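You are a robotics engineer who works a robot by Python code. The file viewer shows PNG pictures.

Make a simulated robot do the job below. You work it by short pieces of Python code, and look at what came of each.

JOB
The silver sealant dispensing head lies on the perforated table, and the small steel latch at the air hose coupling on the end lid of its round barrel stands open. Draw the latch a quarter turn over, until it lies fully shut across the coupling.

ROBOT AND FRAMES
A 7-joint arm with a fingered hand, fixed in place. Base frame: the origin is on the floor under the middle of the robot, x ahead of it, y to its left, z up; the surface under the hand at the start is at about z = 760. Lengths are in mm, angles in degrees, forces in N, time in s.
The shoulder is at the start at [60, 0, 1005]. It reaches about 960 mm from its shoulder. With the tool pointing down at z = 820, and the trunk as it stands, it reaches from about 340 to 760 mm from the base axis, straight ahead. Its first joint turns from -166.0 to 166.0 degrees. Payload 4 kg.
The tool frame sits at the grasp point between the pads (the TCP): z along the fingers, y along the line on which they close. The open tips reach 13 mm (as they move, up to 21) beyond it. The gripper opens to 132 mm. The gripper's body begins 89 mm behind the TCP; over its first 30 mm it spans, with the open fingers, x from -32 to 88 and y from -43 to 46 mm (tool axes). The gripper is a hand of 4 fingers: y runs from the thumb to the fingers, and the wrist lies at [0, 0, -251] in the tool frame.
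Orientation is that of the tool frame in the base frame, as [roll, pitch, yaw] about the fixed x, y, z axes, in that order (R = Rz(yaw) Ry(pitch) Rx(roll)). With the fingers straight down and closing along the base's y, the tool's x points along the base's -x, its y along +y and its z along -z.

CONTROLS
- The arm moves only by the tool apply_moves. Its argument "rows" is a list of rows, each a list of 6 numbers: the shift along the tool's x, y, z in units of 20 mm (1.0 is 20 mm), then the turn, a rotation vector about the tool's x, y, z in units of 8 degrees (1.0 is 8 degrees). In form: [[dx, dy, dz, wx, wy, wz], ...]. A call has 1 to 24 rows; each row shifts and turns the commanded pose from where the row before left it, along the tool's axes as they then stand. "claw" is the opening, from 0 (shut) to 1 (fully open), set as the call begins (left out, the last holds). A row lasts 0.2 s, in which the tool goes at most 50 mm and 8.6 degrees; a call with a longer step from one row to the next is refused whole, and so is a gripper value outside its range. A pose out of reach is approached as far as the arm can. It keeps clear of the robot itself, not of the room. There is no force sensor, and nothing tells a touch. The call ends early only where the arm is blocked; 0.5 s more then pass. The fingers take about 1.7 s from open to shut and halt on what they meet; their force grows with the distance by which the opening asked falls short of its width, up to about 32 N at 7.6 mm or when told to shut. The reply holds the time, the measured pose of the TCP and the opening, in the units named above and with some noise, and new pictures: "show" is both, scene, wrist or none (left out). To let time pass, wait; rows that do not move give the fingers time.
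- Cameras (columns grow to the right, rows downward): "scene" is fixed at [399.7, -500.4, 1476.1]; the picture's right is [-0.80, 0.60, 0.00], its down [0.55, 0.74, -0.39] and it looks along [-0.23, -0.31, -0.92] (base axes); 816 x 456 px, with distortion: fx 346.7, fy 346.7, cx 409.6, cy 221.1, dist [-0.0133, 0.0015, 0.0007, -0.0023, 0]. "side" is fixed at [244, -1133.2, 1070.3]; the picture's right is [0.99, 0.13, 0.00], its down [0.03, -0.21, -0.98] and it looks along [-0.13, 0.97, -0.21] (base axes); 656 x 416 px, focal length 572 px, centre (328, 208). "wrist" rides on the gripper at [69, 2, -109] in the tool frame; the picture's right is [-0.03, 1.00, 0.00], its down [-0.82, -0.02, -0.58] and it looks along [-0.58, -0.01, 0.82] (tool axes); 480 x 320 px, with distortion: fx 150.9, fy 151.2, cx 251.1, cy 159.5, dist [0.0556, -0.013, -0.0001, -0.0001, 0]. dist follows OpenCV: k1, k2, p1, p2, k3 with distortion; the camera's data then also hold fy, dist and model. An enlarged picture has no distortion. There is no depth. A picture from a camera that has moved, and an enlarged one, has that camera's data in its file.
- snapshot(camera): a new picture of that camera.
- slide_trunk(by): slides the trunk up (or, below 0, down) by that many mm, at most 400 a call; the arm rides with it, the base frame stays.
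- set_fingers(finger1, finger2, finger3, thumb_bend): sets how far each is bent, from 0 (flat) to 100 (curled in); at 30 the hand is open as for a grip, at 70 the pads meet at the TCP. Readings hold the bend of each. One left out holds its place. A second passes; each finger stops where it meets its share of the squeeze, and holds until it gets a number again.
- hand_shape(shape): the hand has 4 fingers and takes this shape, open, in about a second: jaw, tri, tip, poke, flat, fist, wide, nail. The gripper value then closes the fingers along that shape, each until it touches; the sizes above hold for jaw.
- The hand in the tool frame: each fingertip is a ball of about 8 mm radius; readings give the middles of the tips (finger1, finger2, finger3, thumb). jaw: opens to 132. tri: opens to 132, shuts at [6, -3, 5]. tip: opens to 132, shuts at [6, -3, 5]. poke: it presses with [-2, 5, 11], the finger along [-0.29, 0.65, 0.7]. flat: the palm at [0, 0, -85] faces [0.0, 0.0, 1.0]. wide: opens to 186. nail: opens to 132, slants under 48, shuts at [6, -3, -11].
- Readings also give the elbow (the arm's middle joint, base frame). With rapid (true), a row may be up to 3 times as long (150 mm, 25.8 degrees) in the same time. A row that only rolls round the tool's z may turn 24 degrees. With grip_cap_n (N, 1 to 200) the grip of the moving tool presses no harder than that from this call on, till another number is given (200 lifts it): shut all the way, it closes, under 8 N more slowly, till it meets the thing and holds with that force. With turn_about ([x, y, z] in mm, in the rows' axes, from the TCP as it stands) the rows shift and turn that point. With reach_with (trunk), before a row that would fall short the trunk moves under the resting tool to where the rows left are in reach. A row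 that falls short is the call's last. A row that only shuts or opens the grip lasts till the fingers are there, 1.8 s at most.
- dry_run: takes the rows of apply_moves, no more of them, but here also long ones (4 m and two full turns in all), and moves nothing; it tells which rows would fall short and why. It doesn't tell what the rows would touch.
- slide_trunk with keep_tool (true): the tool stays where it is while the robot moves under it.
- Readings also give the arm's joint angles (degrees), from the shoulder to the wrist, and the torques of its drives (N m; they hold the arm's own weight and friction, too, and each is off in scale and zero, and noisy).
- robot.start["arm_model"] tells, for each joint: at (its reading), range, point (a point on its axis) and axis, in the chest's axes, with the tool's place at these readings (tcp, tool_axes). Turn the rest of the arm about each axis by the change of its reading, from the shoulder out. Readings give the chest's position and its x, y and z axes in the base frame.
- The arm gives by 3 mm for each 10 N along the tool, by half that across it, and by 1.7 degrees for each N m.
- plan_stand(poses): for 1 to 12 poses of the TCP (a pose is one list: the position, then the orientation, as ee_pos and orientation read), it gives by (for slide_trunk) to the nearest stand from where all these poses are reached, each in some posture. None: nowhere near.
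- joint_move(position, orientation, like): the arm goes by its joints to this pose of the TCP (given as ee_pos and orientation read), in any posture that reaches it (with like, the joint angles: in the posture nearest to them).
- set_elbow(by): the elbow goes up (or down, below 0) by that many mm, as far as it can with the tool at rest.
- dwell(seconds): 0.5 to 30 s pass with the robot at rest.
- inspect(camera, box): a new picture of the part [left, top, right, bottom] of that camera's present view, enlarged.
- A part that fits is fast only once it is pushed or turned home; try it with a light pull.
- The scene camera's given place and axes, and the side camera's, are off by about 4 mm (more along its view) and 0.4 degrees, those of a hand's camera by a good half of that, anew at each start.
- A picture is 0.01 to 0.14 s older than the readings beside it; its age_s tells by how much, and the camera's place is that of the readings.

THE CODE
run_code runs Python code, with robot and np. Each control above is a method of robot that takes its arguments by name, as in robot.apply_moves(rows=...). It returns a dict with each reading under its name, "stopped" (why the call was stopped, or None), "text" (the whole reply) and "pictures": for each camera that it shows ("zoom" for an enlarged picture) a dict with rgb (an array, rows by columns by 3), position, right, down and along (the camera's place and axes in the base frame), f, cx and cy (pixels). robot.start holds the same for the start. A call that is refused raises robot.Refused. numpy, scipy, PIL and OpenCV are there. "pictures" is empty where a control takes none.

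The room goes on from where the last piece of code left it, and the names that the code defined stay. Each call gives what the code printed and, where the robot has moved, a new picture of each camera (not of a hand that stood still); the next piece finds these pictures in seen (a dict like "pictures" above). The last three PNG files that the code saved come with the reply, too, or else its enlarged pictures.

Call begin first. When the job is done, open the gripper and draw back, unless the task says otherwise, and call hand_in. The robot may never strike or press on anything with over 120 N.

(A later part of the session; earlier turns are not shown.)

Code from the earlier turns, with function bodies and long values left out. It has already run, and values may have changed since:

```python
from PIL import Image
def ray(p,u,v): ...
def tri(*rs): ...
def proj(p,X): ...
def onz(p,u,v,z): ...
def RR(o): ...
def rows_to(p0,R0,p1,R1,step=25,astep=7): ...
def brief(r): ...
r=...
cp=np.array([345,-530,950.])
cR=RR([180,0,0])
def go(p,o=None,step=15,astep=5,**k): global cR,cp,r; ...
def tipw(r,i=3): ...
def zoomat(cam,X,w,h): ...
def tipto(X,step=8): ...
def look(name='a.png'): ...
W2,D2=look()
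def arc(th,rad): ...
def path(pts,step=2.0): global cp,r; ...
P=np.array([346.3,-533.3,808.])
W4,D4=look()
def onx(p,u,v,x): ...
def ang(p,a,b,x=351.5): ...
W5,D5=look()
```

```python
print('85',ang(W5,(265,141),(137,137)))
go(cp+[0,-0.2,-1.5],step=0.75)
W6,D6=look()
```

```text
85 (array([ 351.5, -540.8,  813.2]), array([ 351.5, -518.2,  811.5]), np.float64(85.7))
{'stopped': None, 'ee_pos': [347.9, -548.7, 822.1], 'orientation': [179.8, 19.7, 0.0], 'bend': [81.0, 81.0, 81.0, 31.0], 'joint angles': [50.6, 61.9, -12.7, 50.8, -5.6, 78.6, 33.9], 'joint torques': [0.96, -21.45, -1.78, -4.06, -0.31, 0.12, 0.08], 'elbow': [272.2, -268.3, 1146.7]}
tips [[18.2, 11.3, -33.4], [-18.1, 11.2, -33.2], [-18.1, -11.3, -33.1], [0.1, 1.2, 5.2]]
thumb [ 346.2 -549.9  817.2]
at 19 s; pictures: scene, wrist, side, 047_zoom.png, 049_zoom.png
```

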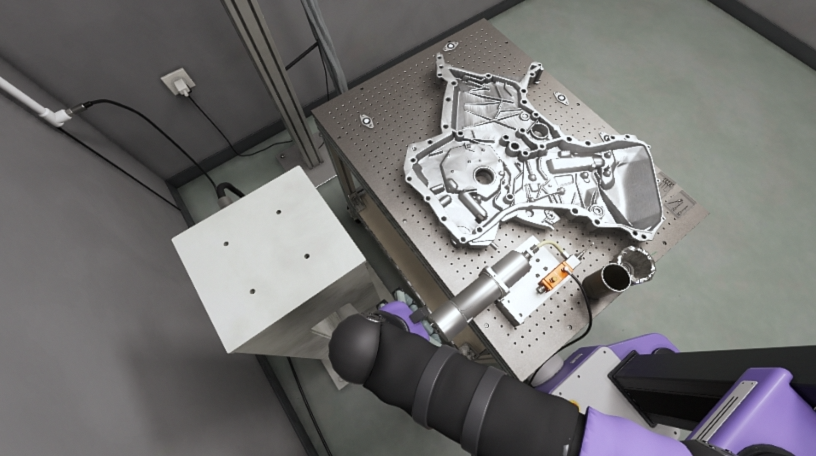

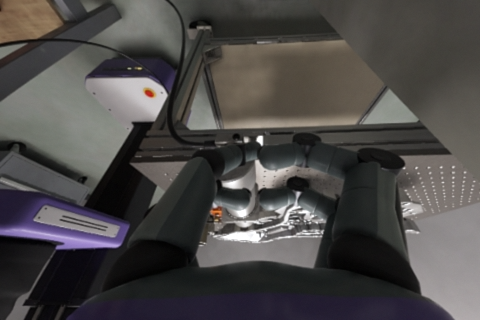

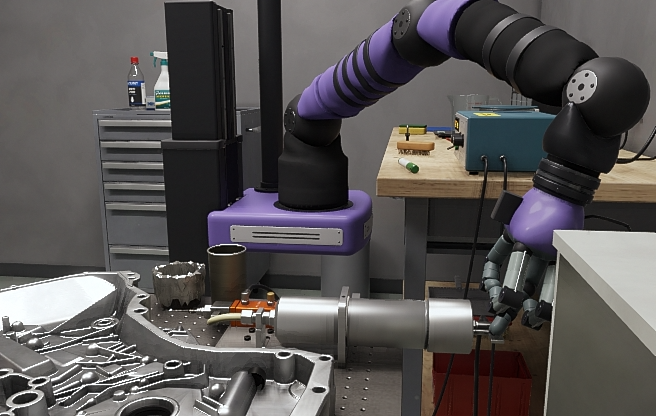

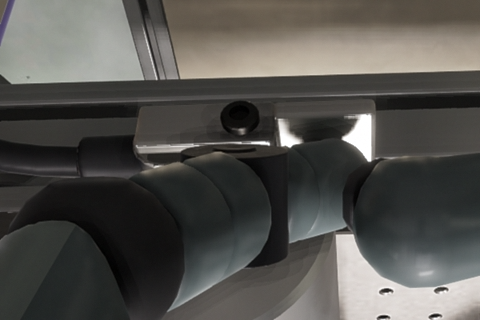

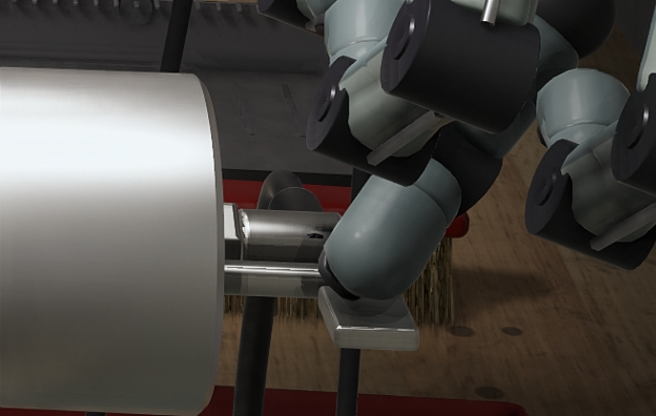

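```python
print('now',ang(W6,(268,143),(139,146)))
go(cp+[0,0,-1.0],step=0.5)
W7,D7=look()
Image.fromarray(np.hstack([D6['rgb'][180:400,150:450],D7['rgb'][180:400,150:450]])).resize((1500,550),Image.BICUBIC).save('a.png')
Image.fromarray(np.vstack([W6['rgb'][70:190,100:400],W7['rgb'][70:190,100:400]])).resize((1200,960),Image.BICUBIC).save('b.png')
```

```text
now (array([ 351.5, -541.3,  813.2]), array([ 351.5, -518.6,  813.2]), np.float64(90.0))
{'stopped': None, 'ee_pos': [347.6, -548.2, 821.8], 'orientation': [179.8, 19.6, 0.1], 'bend': [81.0, 81.0, 81.0, 31.0], 'joint angles': [50.6, 61.7, -12.7, 51.0, -5.6, 78.4, 34.0], 'joint torques': [0.95, -20.59, -1.58, -2.5, -0.25, 0.31, -0.01], 'elbow': [272.2, -268.3, 1146.7]}
tips [[18.2, 11.3, -33.4], [-18.1, 11.2, -33.2], [-18.1, -11.3, -33.1], [0.1, 1.2, 5.2]]
thumb [ 346.  -549.4  816.9]
at 20 s; pictures: scene, wrist, side, a.png, b.png
```

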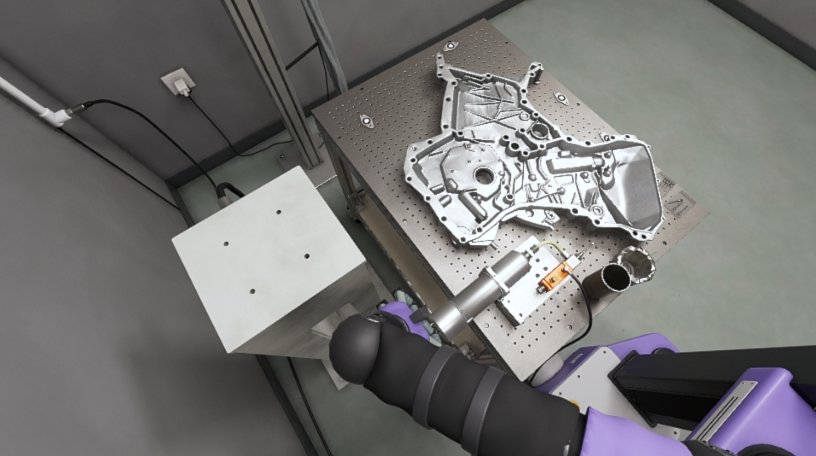

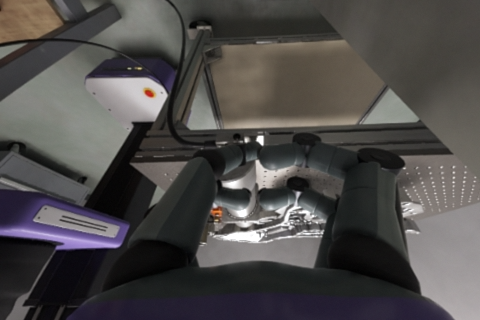

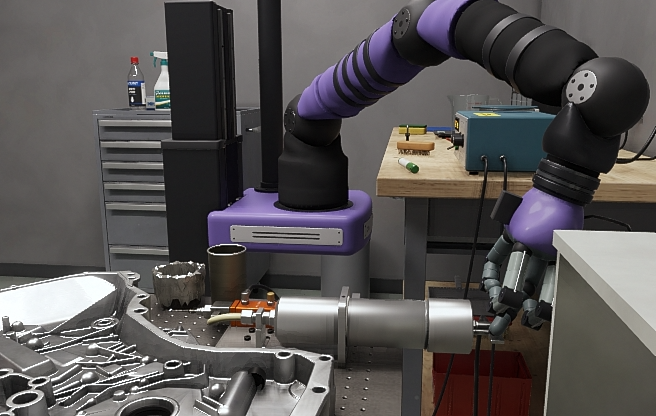

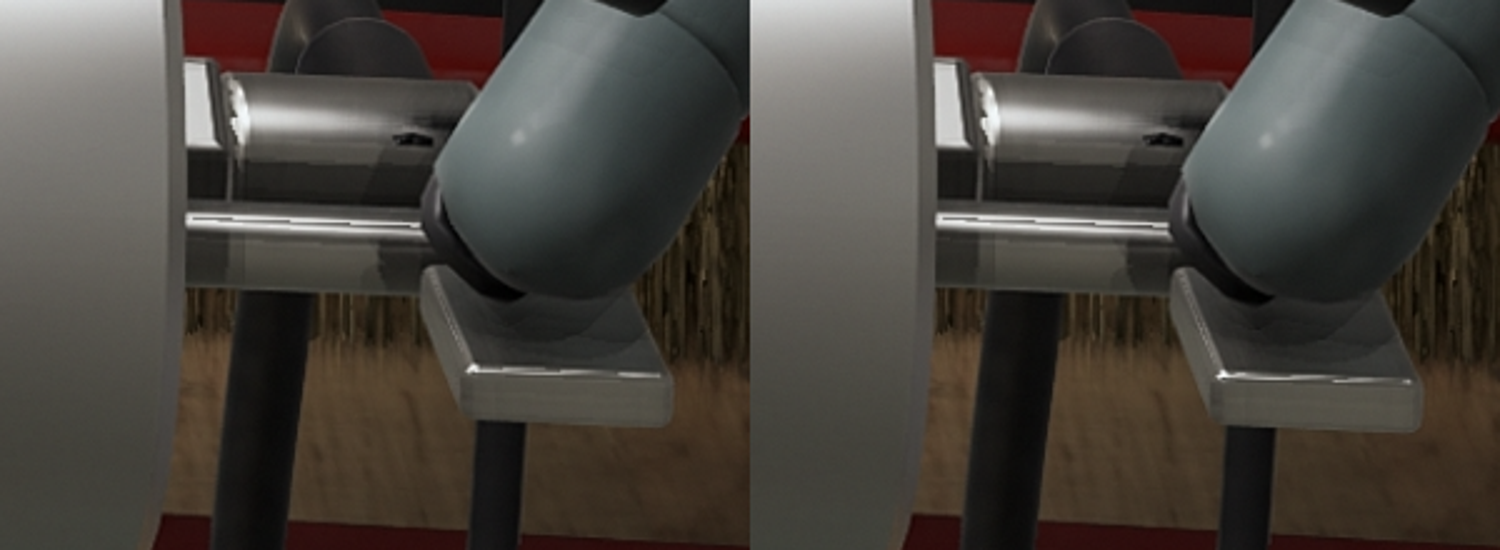

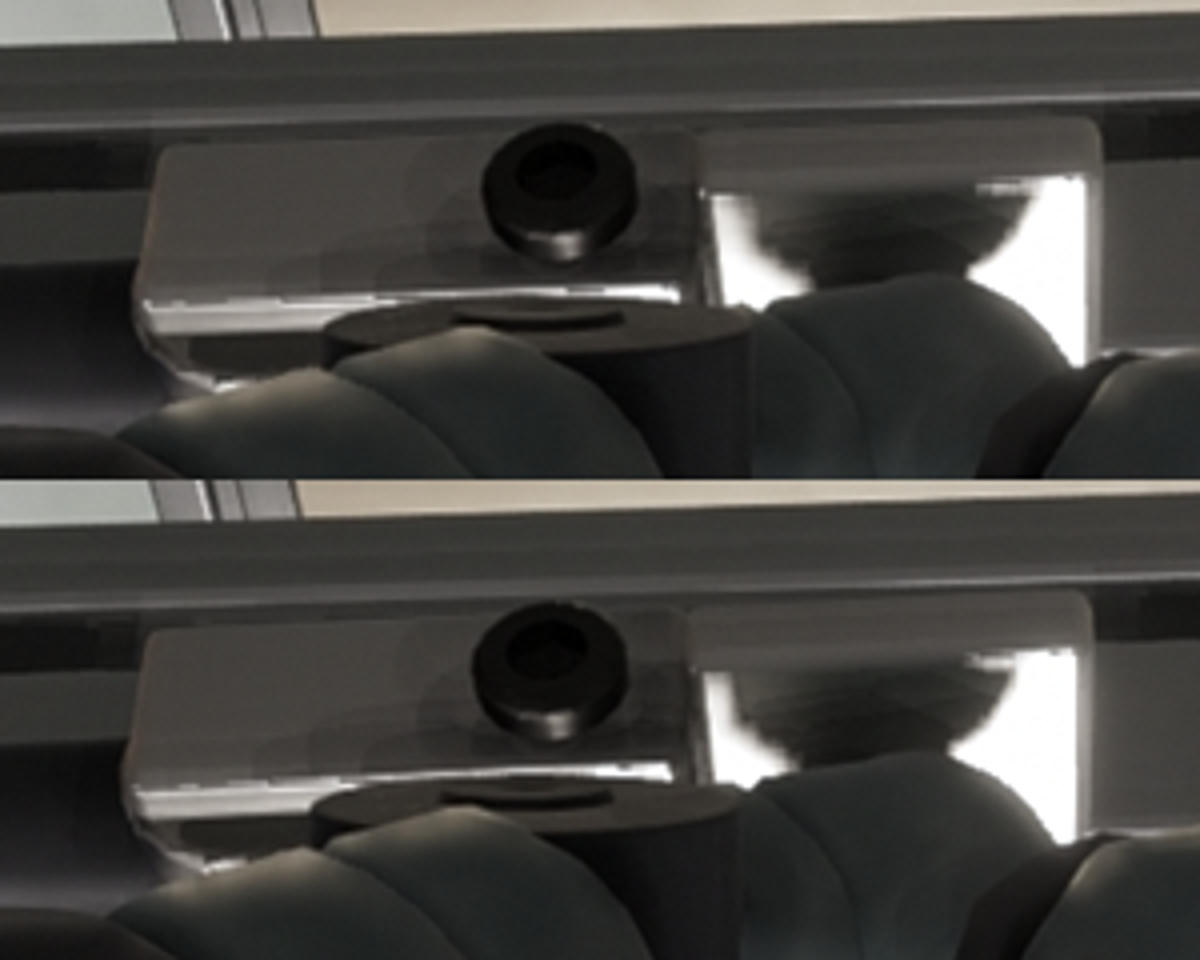

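```python
go(cp+[0,0,10],step=2.5)
go([360,-530,885],step=12)
robot.dwell(seconds=2)
W8=zoomat('wrist',[345,-530,812],78,52)
D8=zoomat('side',[342,-533,820],104,66)
```

```text
{'stopped': None, 'ee_pos': [348.5, -549.2, 830.3], 'orientation': [179.8, 19.6, 0.1], 'bend': [81.0, 81.0, 81.0, 31.0], 'joint angles': [50.7, 61.5, -12.7, 50.2, -5.5, 79.5, 33.7], 'joint torques': [1.34, -22.01, -2.43, -3.95, -0.46, 0.38, 0.01], 'elbow': [271.3, -269.6, 1151.3]}
tips [[18.2, 11.3, -33.4], [-18.1, 11.2, -33.2], [-18.1, -11.3, -33.1], [0.5, 0.2, 5.0]]
thumb [ 347.3 -549.4  825.4]
{'stopped': None, 'ee_pos': [360.3, -530.9, 889.1], 'orientation': [179.8, 19.6, 0.0], 'bend': [81.0, 81.0, 81.0, 31.0], 'joint angles': [48.7, 56.5, -13.1, 50.2, -5.6, 84.8, 34.0], 'joint torques': [1.05, -20.87, -1.96, -4.54, -0.3, 0.29, -0.04], 'elbow': [270.3, -253.6, 1178.6]}
tips [[18.2, 11.3, -33.4], [-18.1, 11.2, -33.2], [-18.1, -11.3, -33.1], [0.5, 0.2, 5.0]]
thumb [ 359.1 -531.1  884.2]
at 24 s; pictures: scene, wrist, side, 061_zoom.png, 063_zoom.png
```

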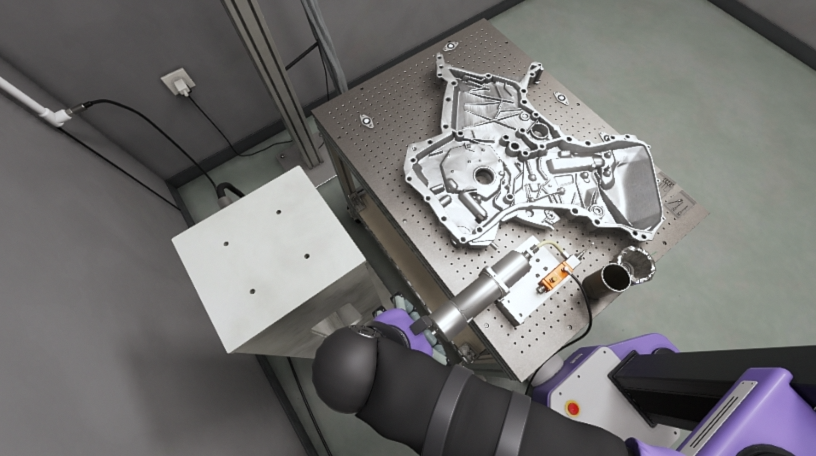

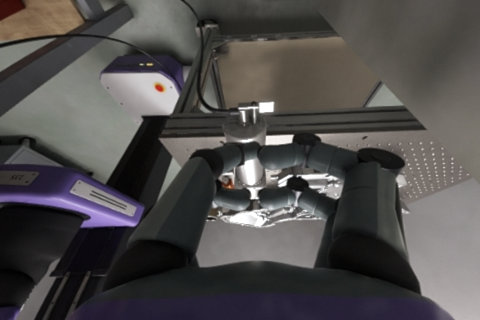

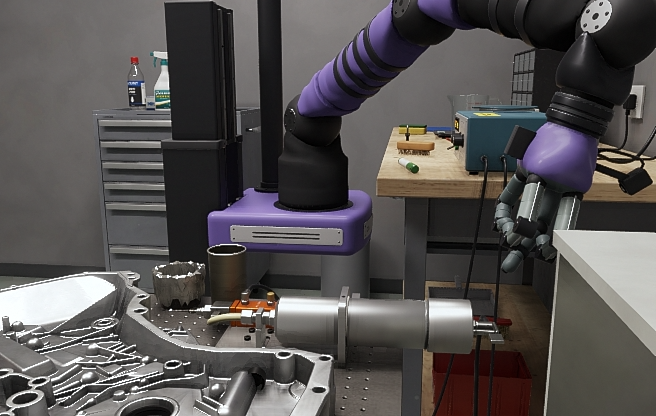

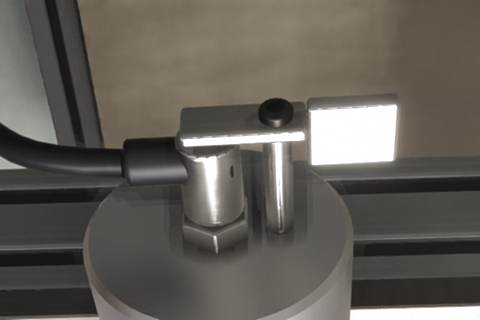

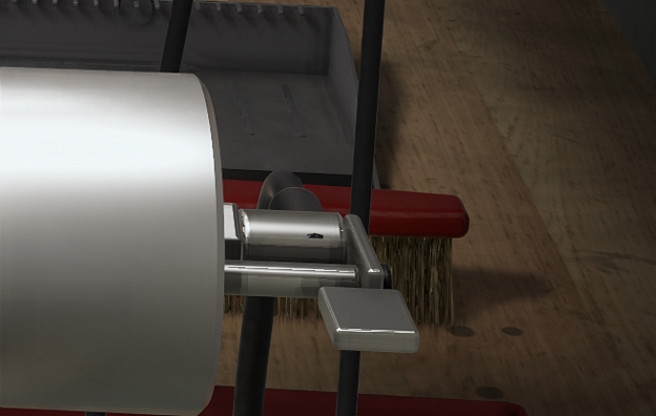

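```python
print('final',ang(W8,(303,133),(182,138)))
go([330,-520,960],[180,0,0],step=20)
go([120,-500,970],[180,0,-45],step=25)
r=robot.hand_shape(shape='jaw')
r=robot.apply_moves(rows=[[0]*6]*2,claw=1.0);print(r['finger_gap'],r['shape'])
robot.dwell(seconds=2)
S9=robot.inspect(camera='scene',box=[395,295,475,365])
D9=zoomat('side',[342,-533,820],104,66)
```

```text
final (array([ 351.5, -541.5,  813. ]), array([ 351.5, -518.2,  813.5]), np.float64(91.1))
{'stopped': None, 'ee_pos': [329.0, -521.5, 962.0], 'orientation': [179.7, 0.1, 0.1], 'bend': [81.0, 81.0, 81.0, 31.0], 'joint angles': [59.2, 38.2, -6.1, 68.7, 3.8, 73.2, 24.8], 'joint torques': [0.47, -18.41, -1.56, -4.65, -0.11, 0.15, -0.02], 'elbow': [188.8, -223.2, 1272.1]}
tips [[18.2, 11.3, -33.4], [-18.1, 11.2, -33.2], [-18.1, -11.3, -33.1], [0.5, 0.2, 5.0]]
thumb [ 329.5 -521.7  957. ]
{'stopped': None, 'ee_pos': [121.8, -498.9, 971.7], 'orientation': [-179.7, -0.3, -45.4], 'bend': [81.0, 81.0, 81.0, 31.0], 'joint angles': [68.6, 25.5, -20.2, 90.1, 9.7, 66.1, 44.3], 'joint torques': [0.66, -14.75, -2.12, -3.86, -0.05, -0.02, -0.02], 'elbow': [116.8, -182.4, 1320.4]}
tips [[18.2, 11.3, -33.4], [-18.1, 11.2, -33.2], [-18.1, -11.3, -33.1], [0.5, 0.2, 5.0]]
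thumb [ 122.  -499.4  966.7]
131.7 jaw
at 32 s; pictures: scene, wrist, side, 070_zoom.png, 072_zoom.png
```

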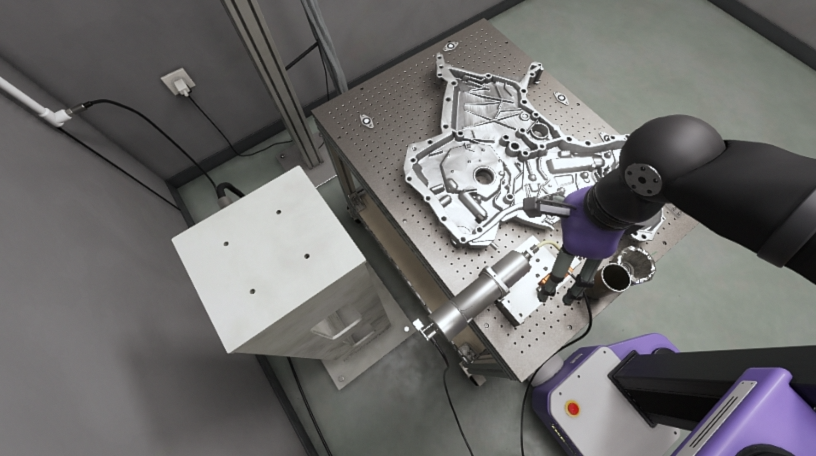

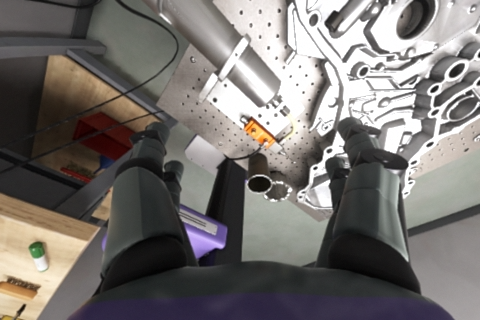

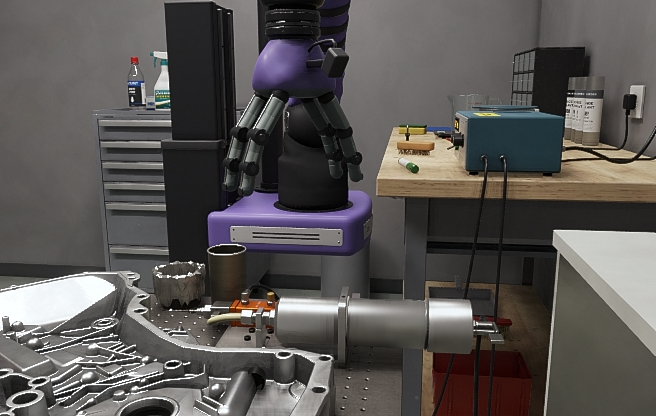

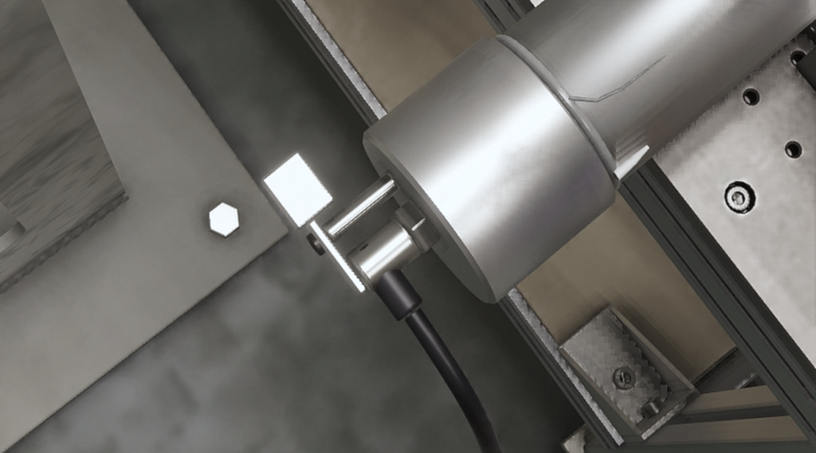

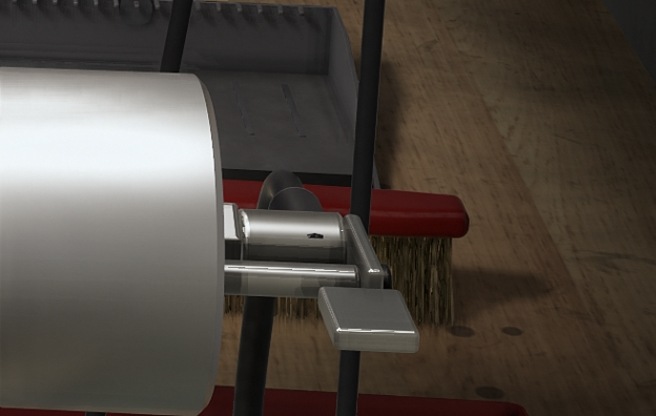

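Request:
hand_in()

```text
Handed in.
```

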